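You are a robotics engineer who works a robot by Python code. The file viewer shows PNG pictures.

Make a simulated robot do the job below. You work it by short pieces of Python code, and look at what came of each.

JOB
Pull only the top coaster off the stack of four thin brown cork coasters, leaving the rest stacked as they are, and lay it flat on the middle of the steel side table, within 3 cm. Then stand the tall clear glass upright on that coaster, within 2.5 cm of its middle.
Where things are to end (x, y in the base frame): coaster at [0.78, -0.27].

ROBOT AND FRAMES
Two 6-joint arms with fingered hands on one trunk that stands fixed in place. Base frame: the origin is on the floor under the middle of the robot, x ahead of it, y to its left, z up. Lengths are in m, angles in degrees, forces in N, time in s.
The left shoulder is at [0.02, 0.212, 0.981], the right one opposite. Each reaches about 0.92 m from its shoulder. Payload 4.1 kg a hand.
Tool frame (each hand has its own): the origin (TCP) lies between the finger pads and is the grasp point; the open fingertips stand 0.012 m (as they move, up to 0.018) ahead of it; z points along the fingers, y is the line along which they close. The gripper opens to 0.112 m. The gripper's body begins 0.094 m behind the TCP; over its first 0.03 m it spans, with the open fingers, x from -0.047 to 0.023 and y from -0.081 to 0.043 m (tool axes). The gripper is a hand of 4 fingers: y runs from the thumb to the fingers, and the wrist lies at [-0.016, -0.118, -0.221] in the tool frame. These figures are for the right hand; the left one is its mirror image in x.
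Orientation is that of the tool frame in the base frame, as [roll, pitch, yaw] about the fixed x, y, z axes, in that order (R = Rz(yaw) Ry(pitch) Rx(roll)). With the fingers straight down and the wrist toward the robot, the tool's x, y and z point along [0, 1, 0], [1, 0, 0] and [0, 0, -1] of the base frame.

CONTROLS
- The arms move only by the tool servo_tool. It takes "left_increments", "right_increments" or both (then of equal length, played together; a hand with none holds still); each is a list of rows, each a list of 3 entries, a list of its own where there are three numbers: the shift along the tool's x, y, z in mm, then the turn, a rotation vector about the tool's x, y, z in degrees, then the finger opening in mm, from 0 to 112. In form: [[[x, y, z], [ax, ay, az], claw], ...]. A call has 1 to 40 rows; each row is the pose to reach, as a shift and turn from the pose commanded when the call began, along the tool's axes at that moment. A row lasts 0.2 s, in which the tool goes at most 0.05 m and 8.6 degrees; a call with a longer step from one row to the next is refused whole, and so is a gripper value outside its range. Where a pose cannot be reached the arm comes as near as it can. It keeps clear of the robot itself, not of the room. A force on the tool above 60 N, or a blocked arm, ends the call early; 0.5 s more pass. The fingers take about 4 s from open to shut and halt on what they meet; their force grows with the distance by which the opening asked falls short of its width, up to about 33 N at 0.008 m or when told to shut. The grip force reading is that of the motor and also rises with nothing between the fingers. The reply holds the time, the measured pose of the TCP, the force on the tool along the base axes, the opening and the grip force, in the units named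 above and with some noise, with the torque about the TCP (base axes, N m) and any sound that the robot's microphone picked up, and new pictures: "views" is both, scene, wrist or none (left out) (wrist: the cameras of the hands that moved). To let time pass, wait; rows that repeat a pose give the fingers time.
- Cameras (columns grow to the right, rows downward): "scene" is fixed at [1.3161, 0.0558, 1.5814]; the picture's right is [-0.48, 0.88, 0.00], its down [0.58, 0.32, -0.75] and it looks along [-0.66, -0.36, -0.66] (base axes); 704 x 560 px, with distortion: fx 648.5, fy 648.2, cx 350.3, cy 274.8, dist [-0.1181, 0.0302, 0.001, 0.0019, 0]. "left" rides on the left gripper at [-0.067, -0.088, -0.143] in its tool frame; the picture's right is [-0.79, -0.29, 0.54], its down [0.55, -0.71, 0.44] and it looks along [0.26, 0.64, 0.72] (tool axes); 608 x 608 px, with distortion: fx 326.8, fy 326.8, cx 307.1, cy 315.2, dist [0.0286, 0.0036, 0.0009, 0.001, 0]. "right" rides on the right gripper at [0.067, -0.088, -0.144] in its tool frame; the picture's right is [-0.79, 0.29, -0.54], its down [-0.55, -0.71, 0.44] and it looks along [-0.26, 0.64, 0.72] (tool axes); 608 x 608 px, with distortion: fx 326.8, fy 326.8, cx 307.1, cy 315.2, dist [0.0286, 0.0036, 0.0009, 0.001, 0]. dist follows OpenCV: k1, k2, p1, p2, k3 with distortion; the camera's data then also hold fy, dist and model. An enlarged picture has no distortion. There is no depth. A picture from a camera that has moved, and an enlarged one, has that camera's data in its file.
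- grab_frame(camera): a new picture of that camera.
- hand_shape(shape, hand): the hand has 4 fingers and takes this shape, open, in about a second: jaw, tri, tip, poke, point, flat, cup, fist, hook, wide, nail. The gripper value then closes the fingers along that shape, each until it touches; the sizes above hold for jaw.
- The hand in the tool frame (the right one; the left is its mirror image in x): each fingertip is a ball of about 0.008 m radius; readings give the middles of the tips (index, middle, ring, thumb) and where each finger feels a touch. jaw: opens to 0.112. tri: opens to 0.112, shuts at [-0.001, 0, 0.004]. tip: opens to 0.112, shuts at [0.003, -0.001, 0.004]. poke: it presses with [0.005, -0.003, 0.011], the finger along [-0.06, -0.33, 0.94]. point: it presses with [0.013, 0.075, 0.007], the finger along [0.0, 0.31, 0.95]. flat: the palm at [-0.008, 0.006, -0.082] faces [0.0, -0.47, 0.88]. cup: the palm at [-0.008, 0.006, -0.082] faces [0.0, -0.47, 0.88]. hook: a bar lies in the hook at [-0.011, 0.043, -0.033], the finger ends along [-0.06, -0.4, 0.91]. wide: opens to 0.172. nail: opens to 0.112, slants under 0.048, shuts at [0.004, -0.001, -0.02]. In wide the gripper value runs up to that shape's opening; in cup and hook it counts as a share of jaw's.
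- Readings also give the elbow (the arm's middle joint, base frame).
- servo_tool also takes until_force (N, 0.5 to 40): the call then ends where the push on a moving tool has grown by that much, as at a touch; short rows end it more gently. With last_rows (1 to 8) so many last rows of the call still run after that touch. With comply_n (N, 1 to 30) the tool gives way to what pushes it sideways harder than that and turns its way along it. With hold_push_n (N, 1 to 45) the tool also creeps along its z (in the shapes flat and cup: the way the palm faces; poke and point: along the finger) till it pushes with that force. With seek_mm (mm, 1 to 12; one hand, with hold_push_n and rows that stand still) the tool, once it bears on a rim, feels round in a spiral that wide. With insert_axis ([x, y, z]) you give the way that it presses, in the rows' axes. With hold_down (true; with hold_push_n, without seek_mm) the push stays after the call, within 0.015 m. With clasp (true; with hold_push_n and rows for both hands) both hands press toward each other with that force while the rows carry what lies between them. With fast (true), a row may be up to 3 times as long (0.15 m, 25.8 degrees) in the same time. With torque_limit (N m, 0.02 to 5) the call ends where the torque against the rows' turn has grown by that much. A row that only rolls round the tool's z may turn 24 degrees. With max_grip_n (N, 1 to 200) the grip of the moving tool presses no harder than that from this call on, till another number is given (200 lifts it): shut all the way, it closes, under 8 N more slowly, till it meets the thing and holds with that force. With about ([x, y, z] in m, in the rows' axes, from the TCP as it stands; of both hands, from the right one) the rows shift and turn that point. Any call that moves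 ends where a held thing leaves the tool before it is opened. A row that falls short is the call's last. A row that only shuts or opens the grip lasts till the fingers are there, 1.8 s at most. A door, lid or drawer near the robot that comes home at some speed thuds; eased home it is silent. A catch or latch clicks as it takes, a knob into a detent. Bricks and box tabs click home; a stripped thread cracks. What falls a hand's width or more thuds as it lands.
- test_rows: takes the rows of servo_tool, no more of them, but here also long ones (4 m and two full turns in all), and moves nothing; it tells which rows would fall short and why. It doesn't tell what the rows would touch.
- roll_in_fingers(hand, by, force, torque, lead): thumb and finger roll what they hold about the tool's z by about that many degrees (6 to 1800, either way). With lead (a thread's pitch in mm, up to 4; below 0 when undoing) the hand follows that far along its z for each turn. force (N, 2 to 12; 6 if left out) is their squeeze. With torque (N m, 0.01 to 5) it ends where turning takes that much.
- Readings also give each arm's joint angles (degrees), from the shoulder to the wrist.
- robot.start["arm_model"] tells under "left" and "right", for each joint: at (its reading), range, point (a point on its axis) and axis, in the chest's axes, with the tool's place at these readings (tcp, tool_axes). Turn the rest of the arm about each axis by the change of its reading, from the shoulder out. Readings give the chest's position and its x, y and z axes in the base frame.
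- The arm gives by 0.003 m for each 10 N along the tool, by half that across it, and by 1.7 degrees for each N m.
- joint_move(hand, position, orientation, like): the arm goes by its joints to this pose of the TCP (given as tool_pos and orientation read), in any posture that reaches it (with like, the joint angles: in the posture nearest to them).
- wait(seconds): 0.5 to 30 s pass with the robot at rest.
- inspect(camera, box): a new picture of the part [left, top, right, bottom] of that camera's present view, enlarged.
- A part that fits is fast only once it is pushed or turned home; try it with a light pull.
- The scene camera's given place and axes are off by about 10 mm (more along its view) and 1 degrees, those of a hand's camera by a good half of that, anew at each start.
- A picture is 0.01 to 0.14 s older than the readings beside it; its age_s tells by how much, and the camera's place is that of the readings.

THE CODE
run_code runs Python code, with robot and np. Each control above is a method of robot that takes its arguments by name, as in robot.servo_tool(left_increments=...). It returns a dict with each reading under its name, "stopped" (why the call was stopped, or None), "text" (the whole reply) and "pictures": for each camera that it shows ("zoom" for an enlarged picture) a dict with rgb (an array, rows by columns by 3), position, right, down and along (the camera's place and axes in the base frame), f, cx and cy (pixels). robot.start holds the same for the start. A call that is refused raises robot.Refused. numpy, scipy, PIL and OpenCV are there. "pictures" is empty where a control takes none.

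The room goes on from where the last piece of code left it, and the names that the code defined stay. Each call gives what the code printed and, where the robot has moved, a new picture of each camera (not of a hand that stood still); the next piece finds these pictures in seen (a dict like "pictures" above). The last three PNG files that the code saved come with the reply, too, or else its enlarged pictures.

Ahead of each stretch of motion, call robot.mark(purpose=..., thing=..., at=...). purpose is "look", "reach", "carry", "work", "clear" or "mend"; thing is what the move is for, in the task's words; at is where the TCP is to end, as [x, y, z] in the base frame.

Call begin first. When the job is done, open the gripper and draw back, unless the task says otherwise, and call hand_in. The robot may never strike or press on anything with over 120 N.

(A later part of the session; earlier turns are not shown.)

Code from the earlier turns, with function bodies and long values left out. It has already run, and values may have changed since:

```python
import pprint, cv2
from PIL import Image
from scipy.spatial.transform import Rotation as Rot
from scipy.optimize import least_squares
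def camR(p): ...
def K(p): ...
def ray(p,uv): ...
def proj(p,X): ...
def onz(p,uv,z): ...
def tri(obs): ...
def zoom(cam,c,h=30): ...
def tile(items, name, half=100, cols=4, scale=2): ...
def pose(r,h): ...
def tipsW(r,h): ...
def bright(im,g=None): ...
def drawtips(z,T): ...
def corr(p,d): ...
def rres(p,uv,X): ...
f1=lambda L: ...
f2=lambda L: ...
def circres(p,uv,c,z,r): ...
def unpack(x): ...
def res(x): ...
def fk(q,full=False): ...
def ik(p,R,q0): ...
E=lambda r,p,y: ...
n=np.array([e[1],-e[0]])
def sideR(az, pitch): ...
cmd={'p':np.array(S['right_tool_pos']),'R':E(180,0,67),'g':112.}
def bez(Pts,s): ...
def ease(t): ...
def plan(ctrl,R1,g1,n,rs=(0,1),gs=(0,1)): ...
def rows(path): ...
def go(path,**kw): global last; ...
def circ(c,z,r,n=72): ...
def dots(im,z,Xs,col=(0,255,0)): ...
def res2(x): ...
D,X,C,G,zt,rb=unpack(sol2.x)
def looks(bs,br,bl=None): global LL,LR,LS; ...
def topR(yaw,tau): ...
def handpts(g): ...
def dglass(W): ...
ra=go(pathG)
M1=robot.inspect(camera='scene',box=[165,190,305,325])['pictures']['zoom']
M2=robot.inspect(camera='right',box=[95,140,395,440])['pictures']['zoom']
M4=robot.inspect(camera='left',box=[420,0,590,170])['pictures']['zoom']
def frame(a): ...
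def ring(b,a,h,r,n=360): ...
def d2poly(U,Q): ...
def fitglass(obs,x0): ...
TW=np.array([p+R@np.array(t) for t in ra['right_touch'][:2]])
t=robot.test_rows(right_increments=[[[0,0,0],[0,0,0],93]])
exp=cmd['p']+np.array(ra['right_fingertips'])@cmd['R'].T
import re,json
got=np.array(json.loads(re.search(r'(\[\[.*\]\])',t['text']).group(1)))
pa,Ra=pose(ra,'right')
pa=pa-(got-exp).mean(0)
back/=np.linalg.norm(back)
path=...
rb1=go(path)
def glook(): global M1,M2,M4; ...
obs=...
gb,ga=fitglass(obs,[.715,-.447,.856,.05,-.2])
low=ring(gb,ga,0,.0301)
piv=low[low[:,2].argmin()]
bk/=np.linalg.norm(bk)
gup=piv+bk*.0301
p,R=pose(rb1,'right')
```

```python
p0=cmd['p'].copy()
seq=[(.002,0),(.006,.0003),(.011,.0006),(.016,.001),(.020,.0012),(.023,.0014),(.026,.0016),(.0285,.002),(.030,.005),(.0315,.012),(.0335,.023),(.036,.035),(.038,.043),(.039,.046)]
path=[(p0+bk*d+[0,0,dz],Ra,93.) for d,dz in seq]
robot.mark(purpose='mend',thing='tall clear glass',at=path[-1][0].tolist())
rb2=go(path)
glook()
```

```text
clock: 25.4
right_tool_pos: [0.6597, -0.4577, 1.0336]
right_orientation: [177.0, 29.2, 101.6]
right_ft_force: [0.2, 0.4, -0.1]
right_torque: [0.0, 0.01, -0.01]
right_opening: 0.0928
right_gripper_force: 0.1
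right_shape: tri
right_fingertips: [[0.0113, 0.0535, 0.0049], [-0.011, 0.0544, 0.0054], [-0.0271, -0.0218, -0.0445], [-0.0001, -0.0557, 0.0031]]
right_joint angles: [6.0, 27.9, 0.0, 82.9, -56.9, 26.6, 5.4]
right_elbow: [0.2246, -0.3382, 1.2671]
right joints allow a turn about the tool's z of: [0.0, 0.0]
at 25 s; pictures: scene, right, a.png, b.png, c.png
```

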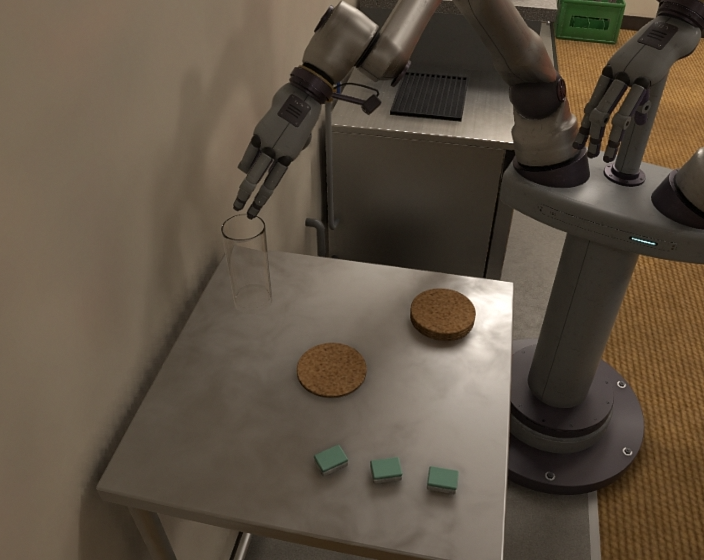

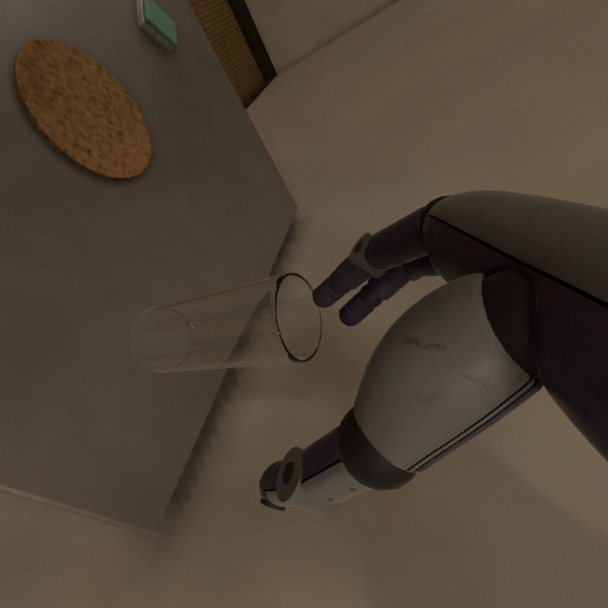

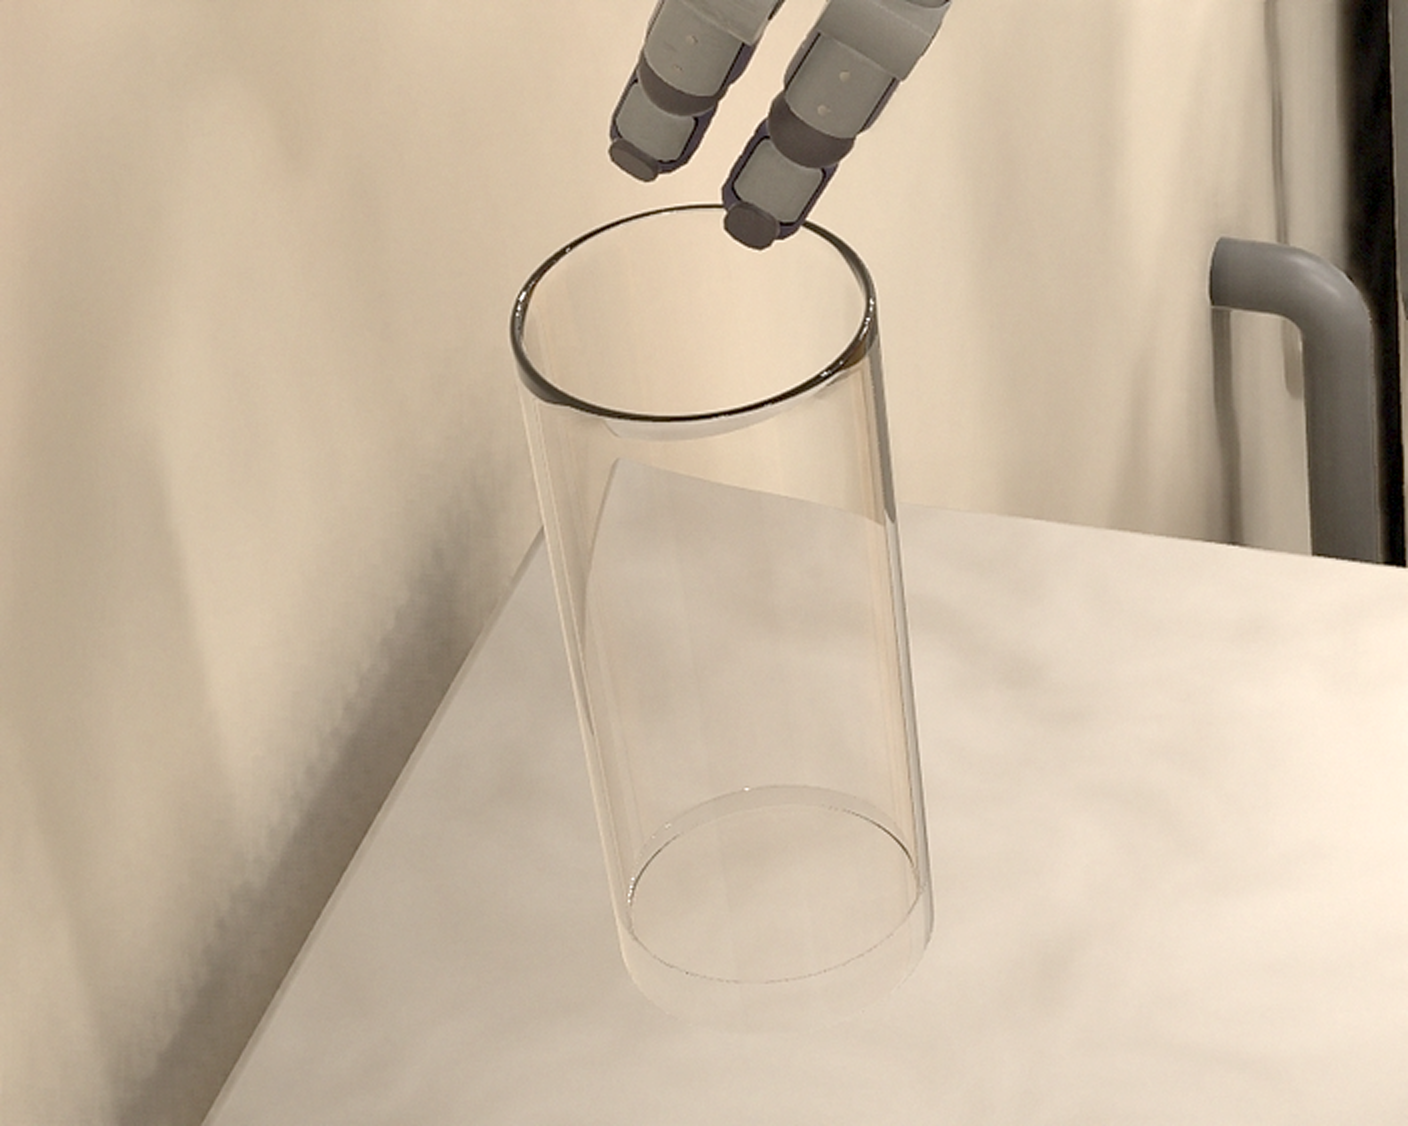

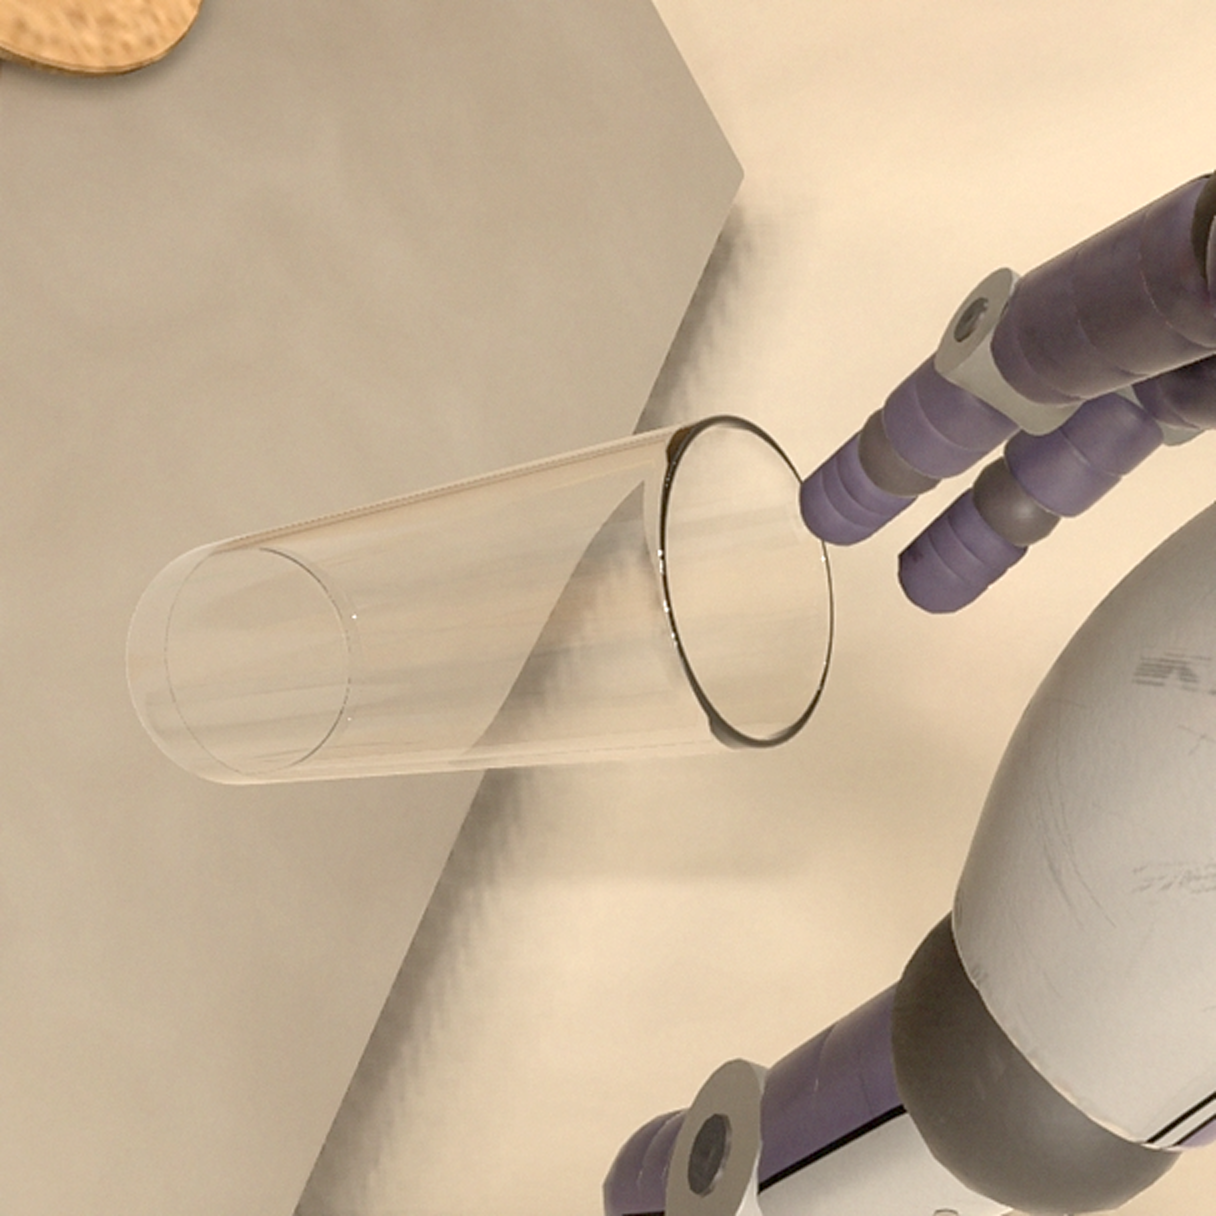

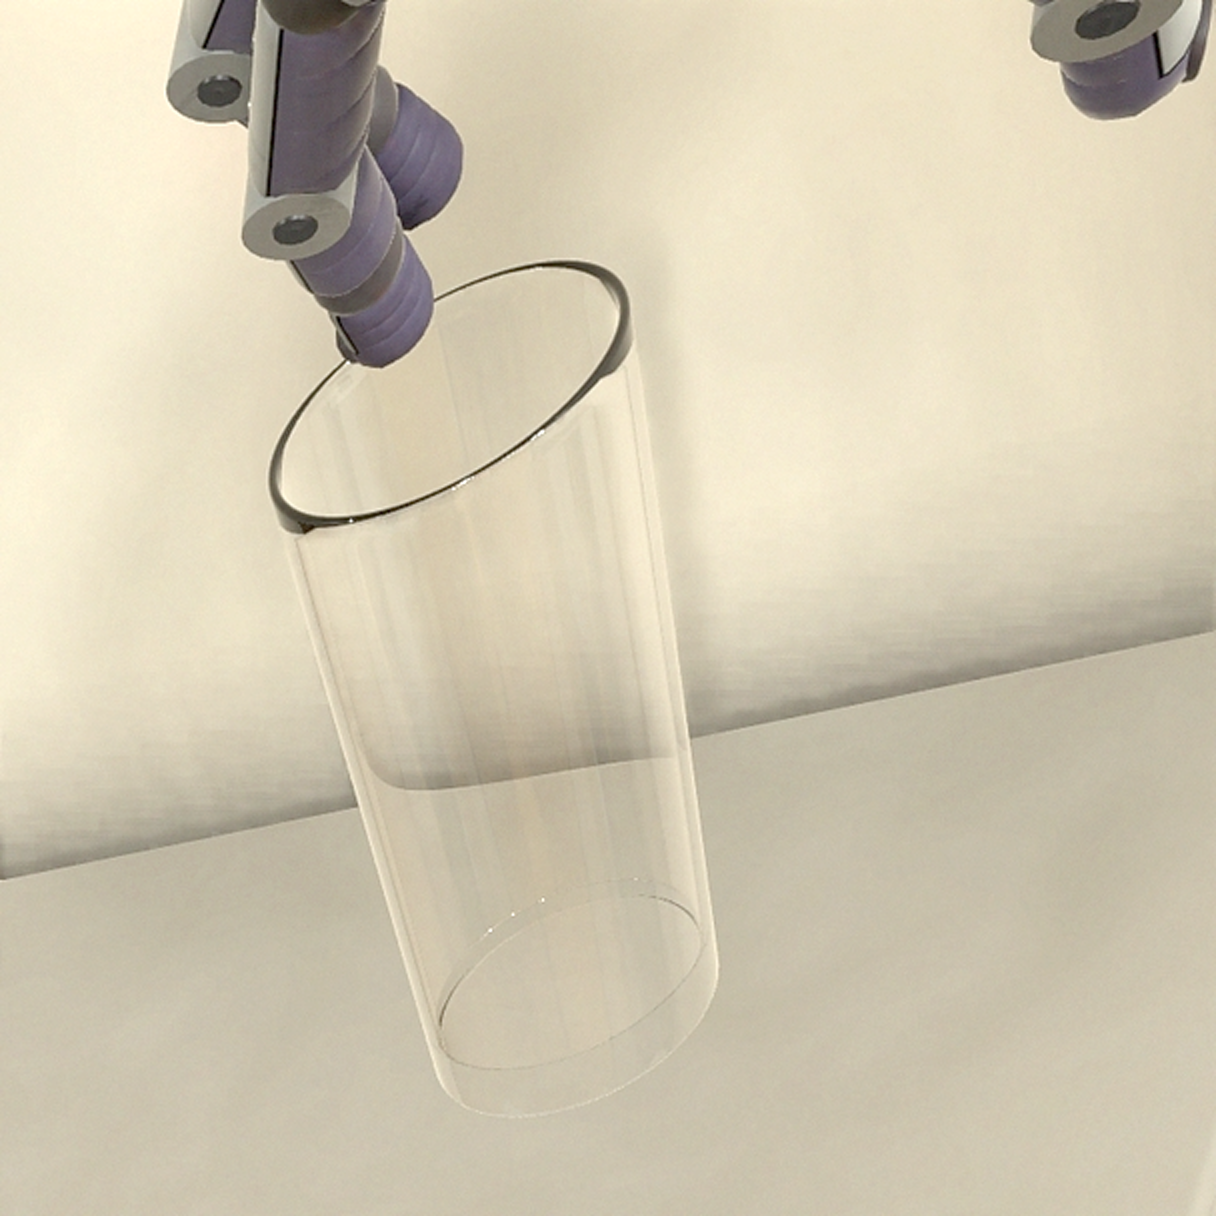

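```python
obs=[(corr(M1,D['scene']),[(510,335),(535,268),(610,221),(700,204),(850,245),(877,300),(800,394),(690,420),(600,415),(530,380)],[(640,995),(915,970)]),
(corr(M2,D['right']),[(725,415),(680,440),(661,510),(665,620),(695,705),(765,747),(820,695),(834,610),(790,460)],[(200,553),(150,590),(126,660),(150,735),(220,780)]),
(corr(M4,D['left']),[(269,485),(290,420),(340,364),(480,280),(570,260),(628,300),(585,393),(500,462),(400,511),(310,525)],[(450,1100),(520,1118),(600,1100),(670,1055),(716,990)])]
gb,ga=fitglass(obs,[.715,-.448,.85,0,0])
G0=G.copy();G=np.r_[(gb+.12*ga)[:2],1.0,.0322]
RG=topR(105,-30)
pG=np.array([G[0],G[1],.967])-RG@[0,0,.004]+[.0003,-.0005,0]
pre=pG+[0,0,.054]+np.r_[-n*.010,0]
print(G,pG,pre)
robot.mark(purpose='reach',thing='tall clear glass',at=pG.tolist())
path=plan([pre+[0,0,.012],pre],RG,93,6)
t=robot.test_rows(right_increments=rows(path))['text'];print(t);assert t.startswith('every row')
rpre=go(path)
def gcheck(b,a,bs=[175,170,335,325],br=[95,190,455,550],bl=[380,0,570,190]):
    global M1,M2,M4
    M1=robot.inspect(camera='scene',box=bs)['pictures']['zoom'];M2=robot.inspect(camera='right',box=br)['pictures']['zoom'];M4=robot.inspect(camera='left',box=bl)['pictures']['zoom']
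    for z,nm,c in ((M1,'a','scene'),(M2,'b','right'),(M4,'c','left')):
        im=dots(bright(z['rgb']),corr(z,D[c]),np.r_[ring(b,a,.15,.0322,24),ring(b,a,0,.0301,24)])
        Image.fromarray(cv2.resize(im,None,fx=2,fy=2,interpolation=cv2.INTER_CUBIC)).save(nm+'.png')
gcheck(gb,ga)
```

```text
base [ 0.717  -0.4542  0.85  ] axis [-0.0024  0.0051  1.    ] tilt 0.3 dir 115.3 rim [ 0.7167 -0.4534  1.    ] rms 0.71
[ 0.7167 -0.4535  1.      0.0322] [ 0.7165 -0.4521  0.9705] [ 0.7137 -0.4425  1.0245]
every row is in reach
right fingertips at the last pose, as now bent (base frame): [[0.764, -0.421, 1.015], [0.769, -0.439, 1.026], [0.693, -0.448, 1.078], [0.66, -0.458, 1.022]]
clock: 26.8
right_tool_pos: [0.7135, -0.4414, 1.0253]
right_orientation: [179.7, 30.1, 105.1]
right_ft_force: [0.4, 1.2, -0.5]
right_torque: [-0.02, -0.01, 0.03]
right_opening: 0.0928
right_gripper_force: 0.1
right_shape: tri
right_fingertips: [[0.0113, 0.0535, 0.0049], [-0.011, 0.0544, 0.0054], [-0.0271, -0.0218, -0.0445], [-0.0001, -0.0557, 0.0031]]
right_joint angles: [3.0, 39.7, 0.0, 61.6, -44.8, 36.1, -10.0]
right_elbow: [0.2874, -0.3166, 1.2238]
right joints allow a turn about the tool's z of: [0.0, -10.0]
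at 27 s; pictures: scene, right, a.png, b.png, c.png
```

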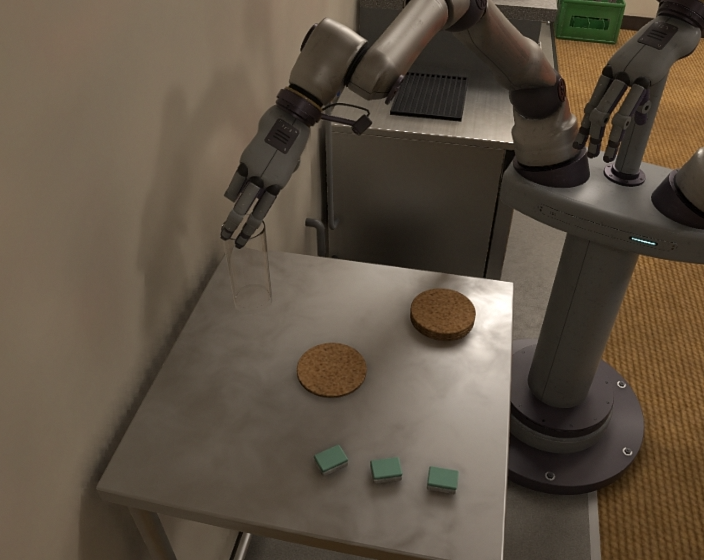

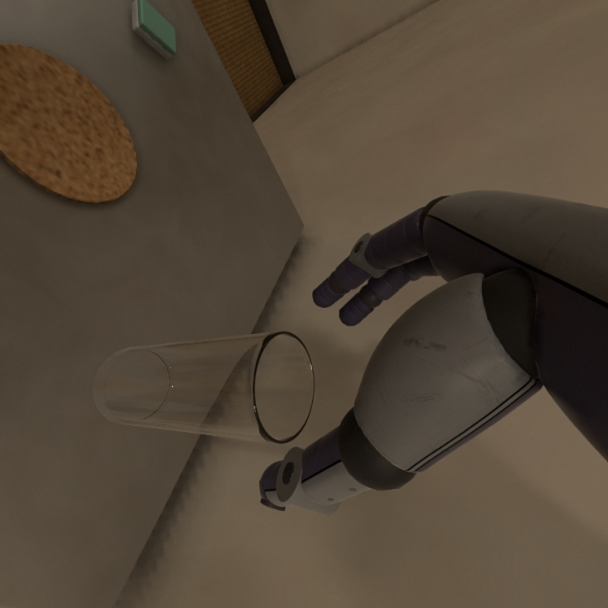

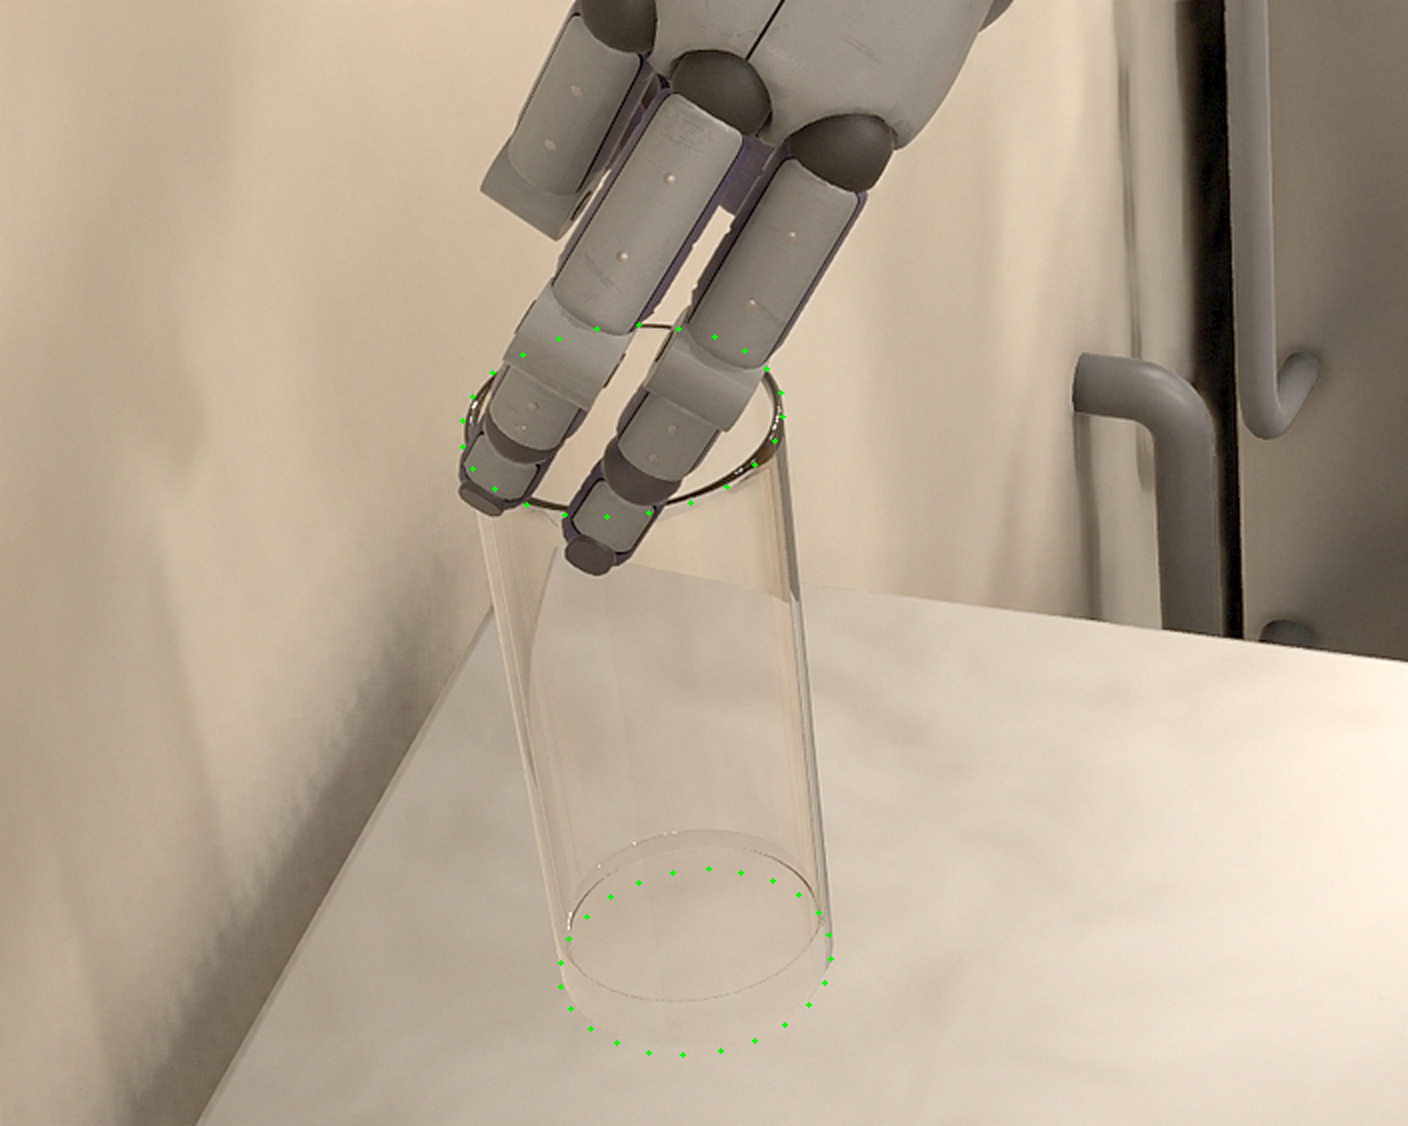

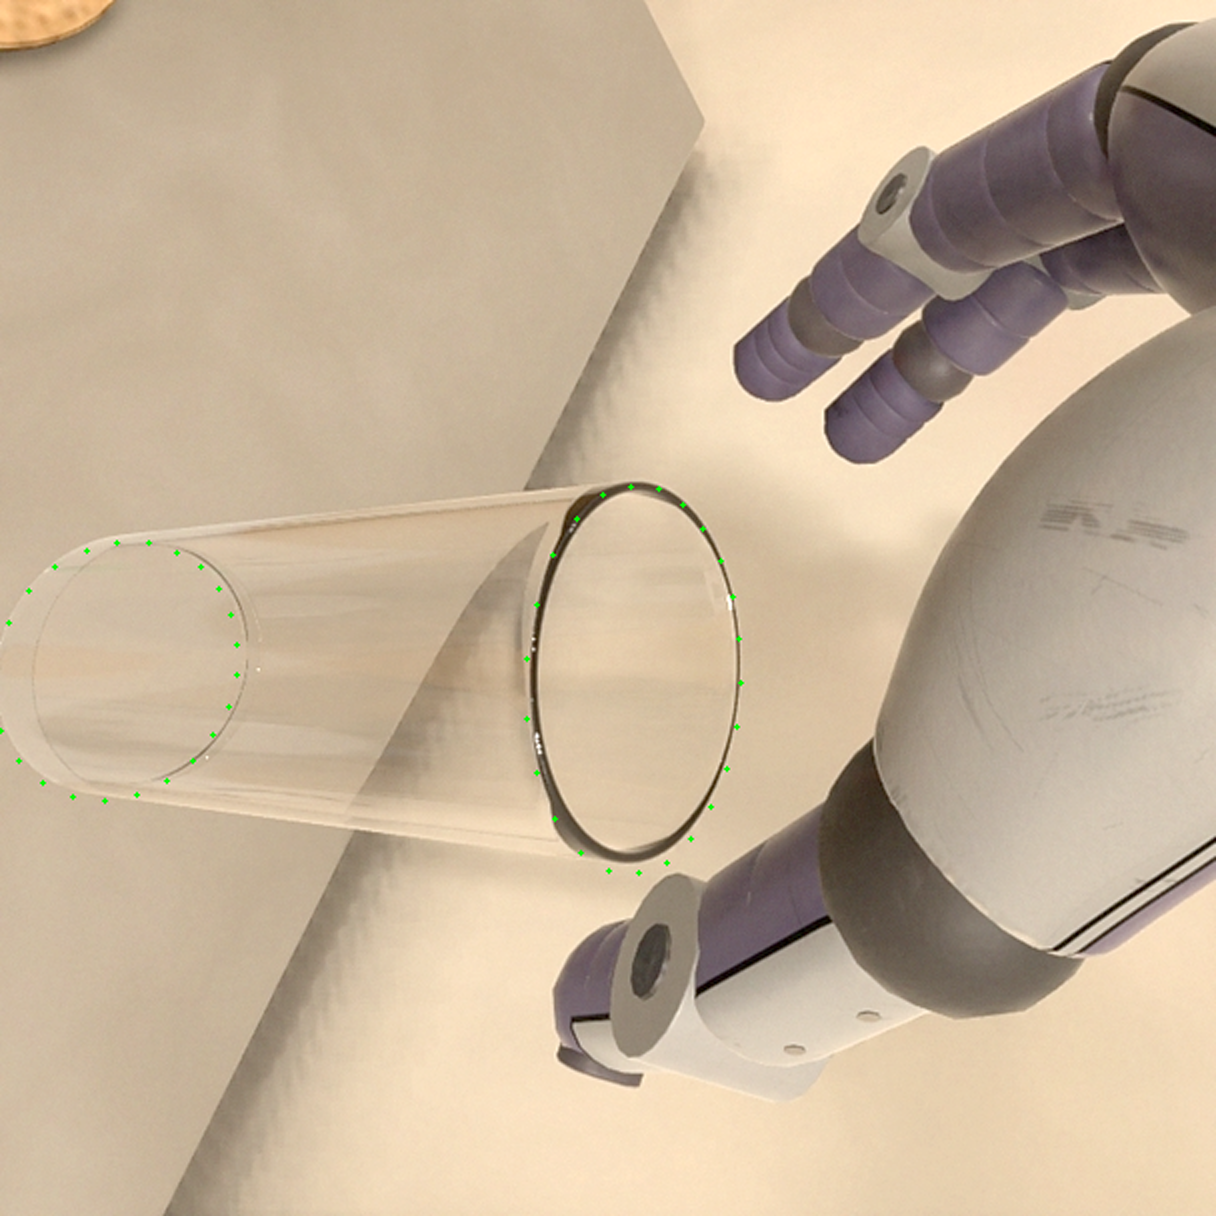

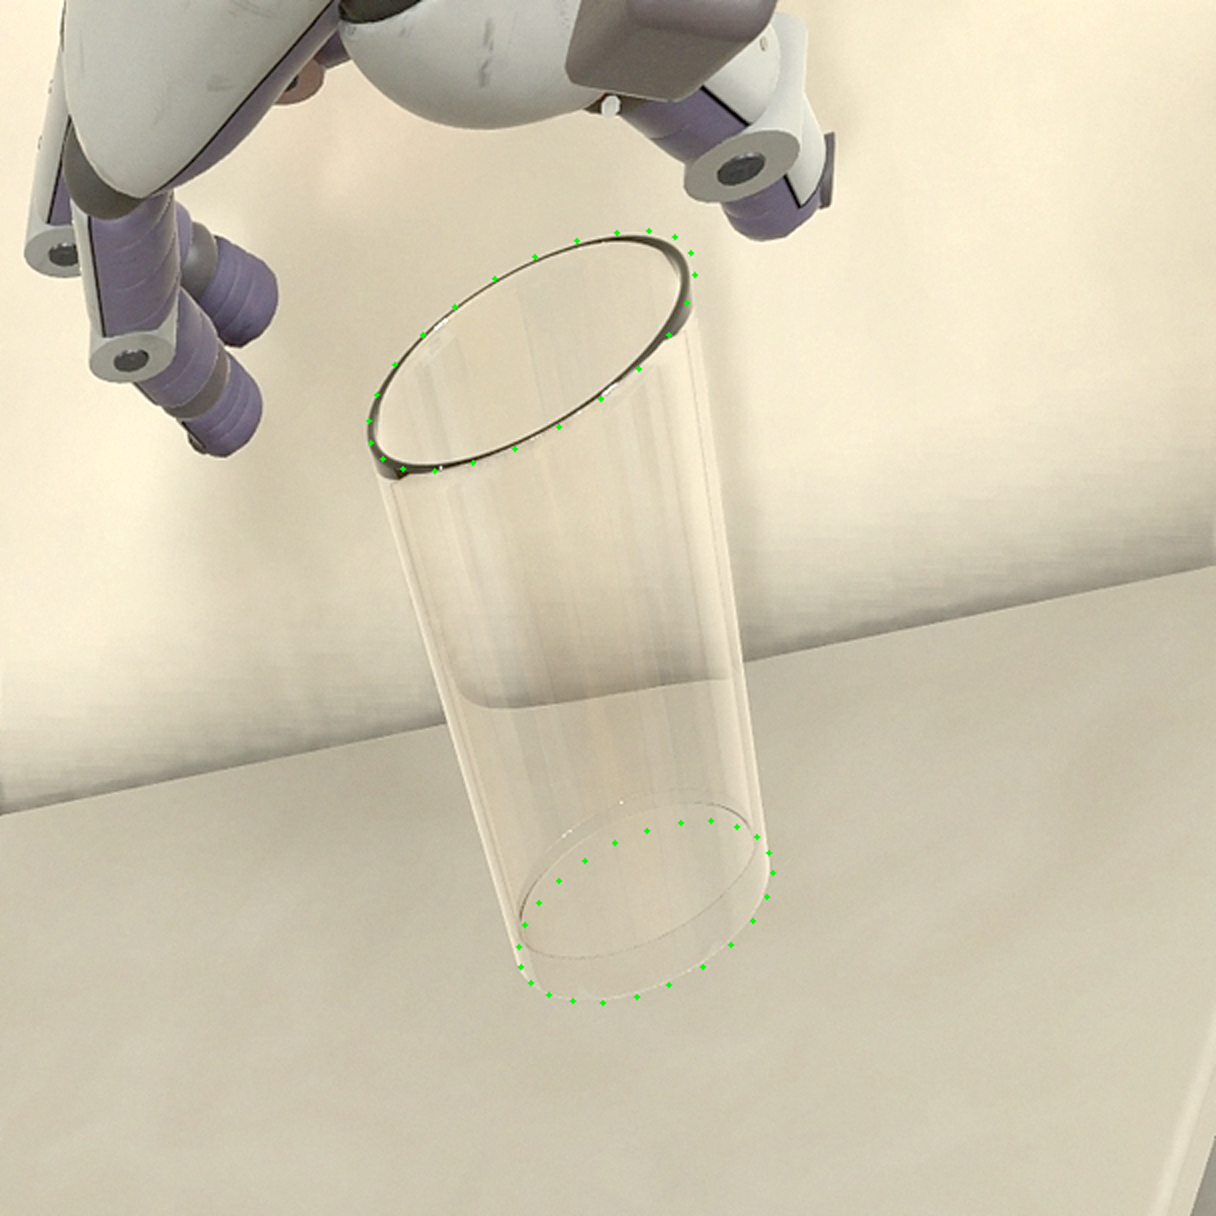

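```python
pG=pG+[.0008,-.0007,0]
rd=go(plan([pG],RG,93,6),until_force=4)
assert not rd['stopped'] and not rd.get('right_touch')
rgl=go([(pG,RG,0.)],max_grip_n=12)
gcheck(gb,ga)
```

```text
clock: 29.6
right_tool_pos: [0.7169, -0.4531, 0.9718]
right_orientation: [179.7, 30.1, 105.0]
right_ft_force: [-0.2, -0.9, -0.4]
right_torque: [0.01, 0.0, 0.0]
right_opening: 0.0928
right_gripper_force: 0.0
right_shape: tri
right_fingertips: [[0.0113, 0.0535, 0.0049], [-0.011, 0.0544, 0.0054], [-0.0271, -0.0218, -0.0445], [-0.0001, -0.0557, 0.0031]]
right_joint angles: [6.6, 41.1, 0.0, 69.5, -53.4, 27.4, -1.0]
right_elbow: [0.2911, -0.3295, 1.2104]
right joints allow a turn about the tool's z of: [0.0, 0.0]
clock: 32.1
right_tool_pos: [0.7167, -0.453, 0.9717]
right_orientation: [179.7, 30.1, 105.0]
right_ft_force: [-0.1, -0.1, -0.5]
right_mean force: [-0.09, -0.08, 0.09]
right_torque: [0.01, 0.01, 0.02]
right_opening: 0.0537
right_gripper_force: 12.5
right_shape: tri
right_fingertips: [[0.0083, 0.0347, 0.0036], [-0.0107, 0.0324, 0.0036], [-0.0275, -0.024, -0.0525], [0.0005, -0.0394, 0.0024]]
right_touch: [[0.0088, 0.0279, 0.0059], [-0.0094, 0.0268, 0.0029], -, [0.0007, -0.0335, 0.0035]]
right_joint angles: [6.6, 41.1, 0.0, 69.5, -53.4, 27.4, -1.0]
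right_elbow: [0.2911, -0.3295, 1.2104]
right joints allow a turn about the tool's z of: [0.0, 0.0]
at 32 s; pictures: scene, right, a.png, b.png, c.png
```

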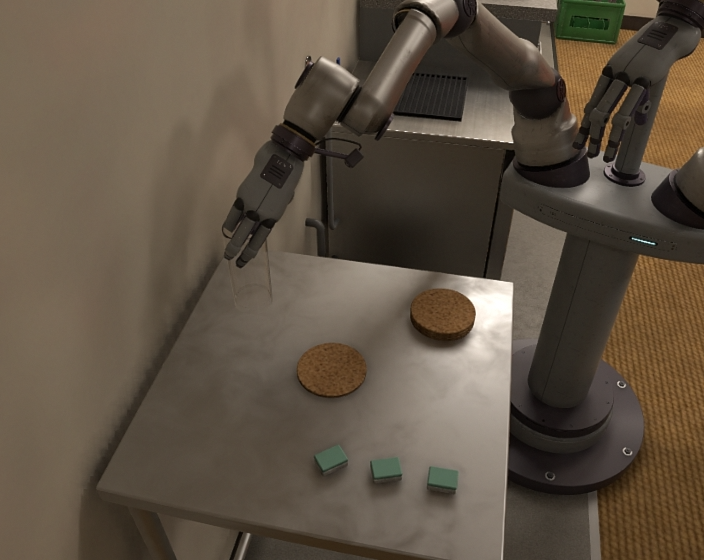

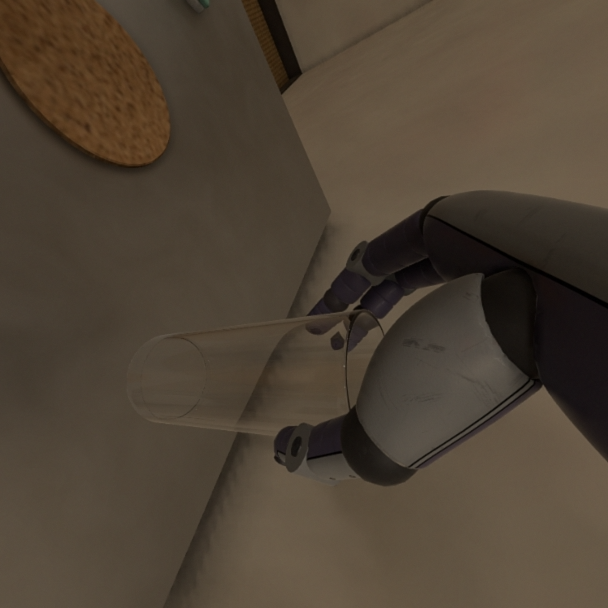

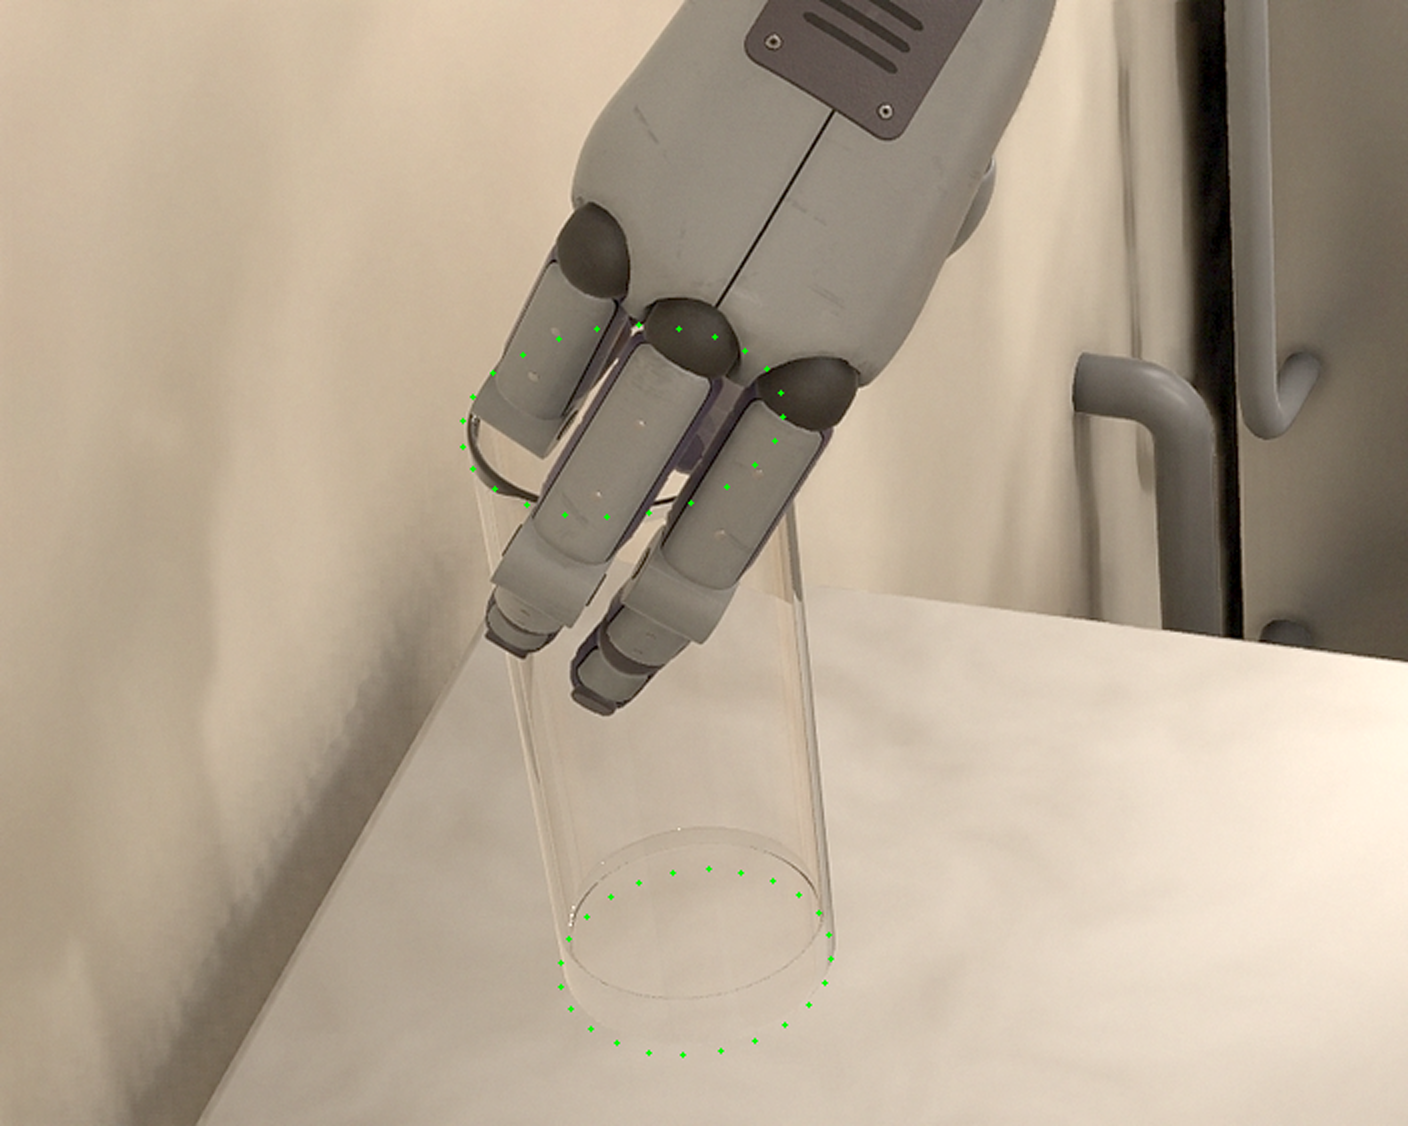

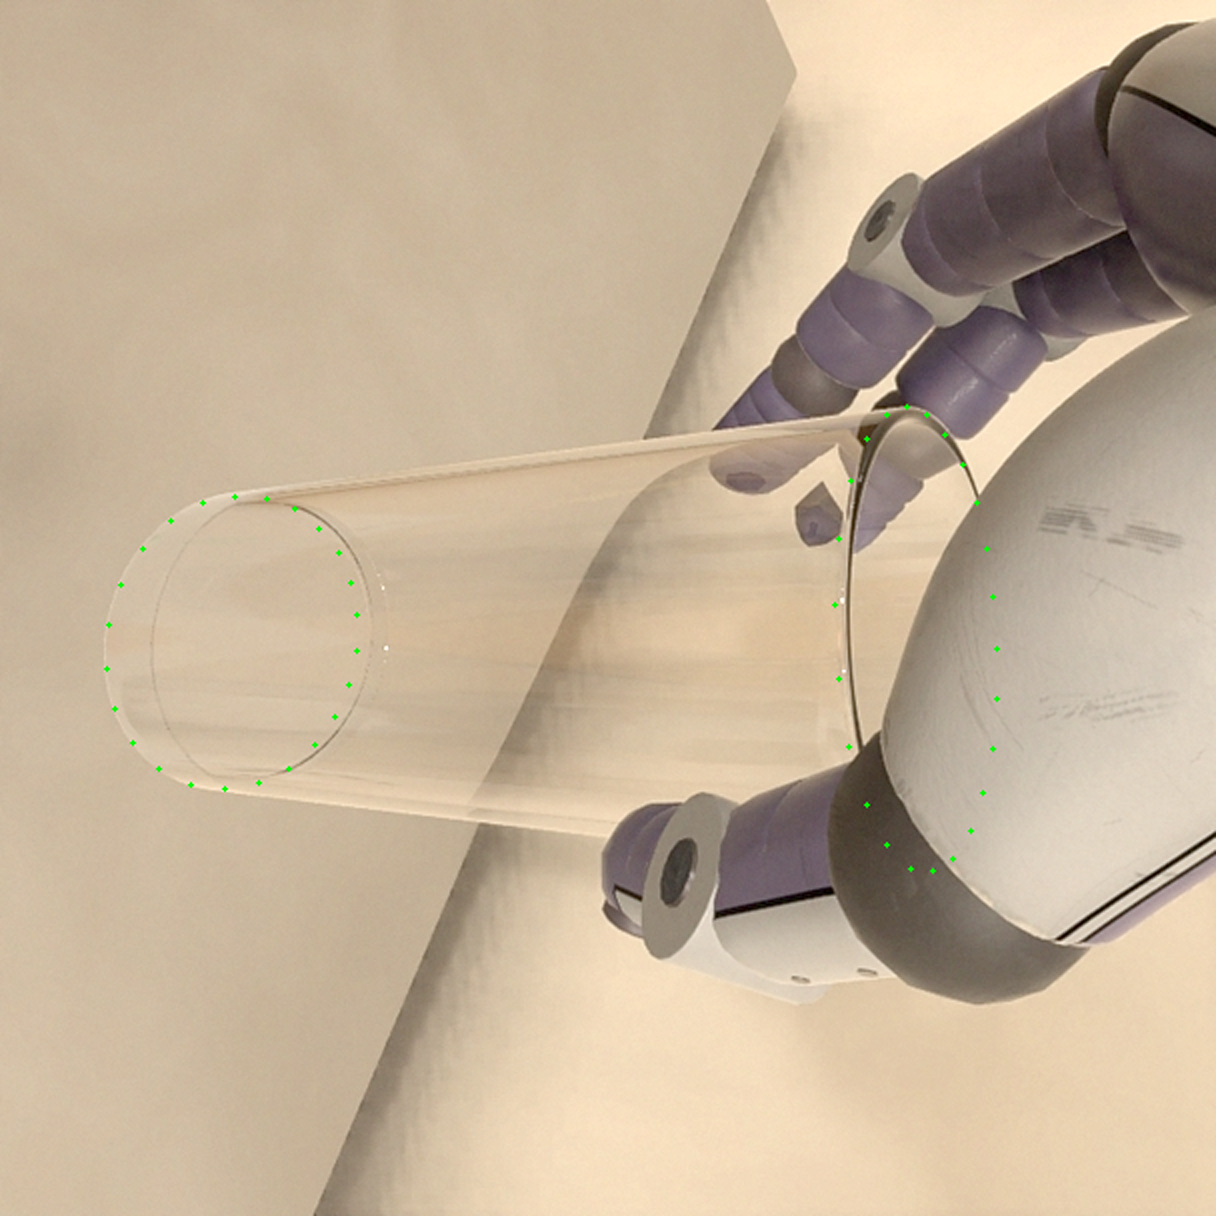

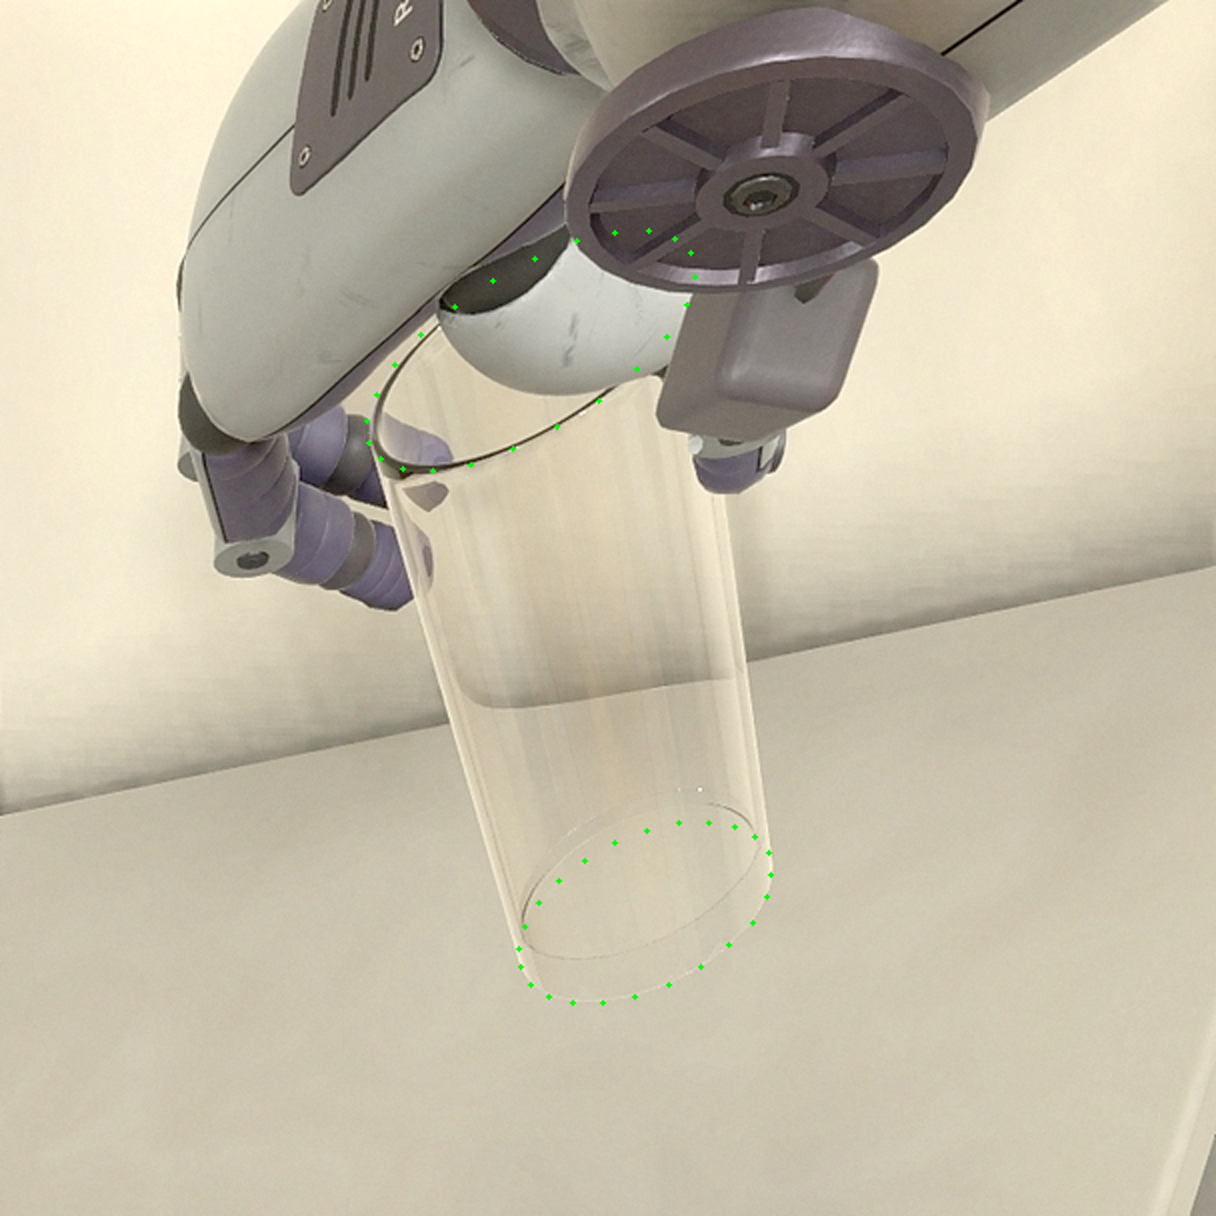

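```python
def coaster_pos():
    z=corr(robot.inspect(camera='scene',box=[275,325,390,415])['pictures']['zoom'],D['scene'])
    hsv=cv2.cvtColor(z['rgb'],cv2.COLOR_RGB2HSV);m=(hsv[...,1]>135).astype(np.uint8)
    m=cv2.morphologyEx(m,cv2.MORPH_OPEN,np.ones((5,5)))
    c=max(cv2.findContours(m,cv2.RETR_EXTERNAL,cv2.CHAIN_APPROX_NONE)[0],key=cv2.contourArea)[:,0].astype(float)
    W=onz(z,c[::5],.8535)[:,:2]
    s=least_squares(lambda x:np.linalg.norm(W-x[:2],axis=1)-x[2],[.78,-.27,.05],loss='soft_l1',f_scale=.001);return s.x
cc=coaster_pos();print(cc);assert np.linalg.norm(cc[:2]-[.78,-.27])<.006
RP=topR(109,-30)
pl=np.array([cc[0]+.001,cc[1]+.001,pG[2]+.006])
robot.mark(purpose='carry',thing='tall clear glass',at=pl.tolist())
ab=pl+[0,0,.014]
path=plan([pG+[0,0,.045],pG+[.005,.02,.045],ab+[0,0,.03],ab],RP,0,15,rs=(.15,.85))
t=robot.test_rows(right_increments=rows(path))['text'];print(t);assert t.startswith('every row')
rc=go(path)
gcheck(np.array([cc[0],cc[1],.87]),np.array([0,0,1.]),bs=[250,250,410,405],bl=[300,60,470,230])
```

```text
[ 0.7815 -0.2718  0.0509]
every row is in reach
right fingertips at the last pose, as now bent (base frame): [[0.813, -0.253, 0.983], [0.816, -0.27, 0.993], [0.759, -0.275, 1.05], [0.746, -0.284, 0.988]]
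clock: 35.6
right_tool_pos: [0.7836, -0.2702, 0.9912]
right_orientation: [-179.9, 29.8, 108.9]
right_ft_force: [0.4, -0.2, -2.6]
right_torque: [0.02, 0.02, -0.02]
right_opening: 0.0536
right_gripper_force: 11.9
right_shape: tri
right_fingertips: [[0.0083, 0.0347, 0.0036], [-0.0107, 0.0324, 0.0036], [-0.0266, -0.0247, -0.0627], [0.0005, -0.0394, 0.0024]]
right_touch: [[0.009, 0.028, 0.0053], [-0.0085, 0.0274, 0.0036], -, [0.0012, -0.0324, 0.0032]]
right_joint angles: [-9.9, 56.4, 0.0, 45.5, -49.4, 43.6, -1.2]
right_elbow: [0.3448, -0.2206, 1.1664]
right joints allow a turn about the tool's z of: [0.0, 0.0]
at 36 s; pictures: scene, right, a.png, b.png, c.png
```

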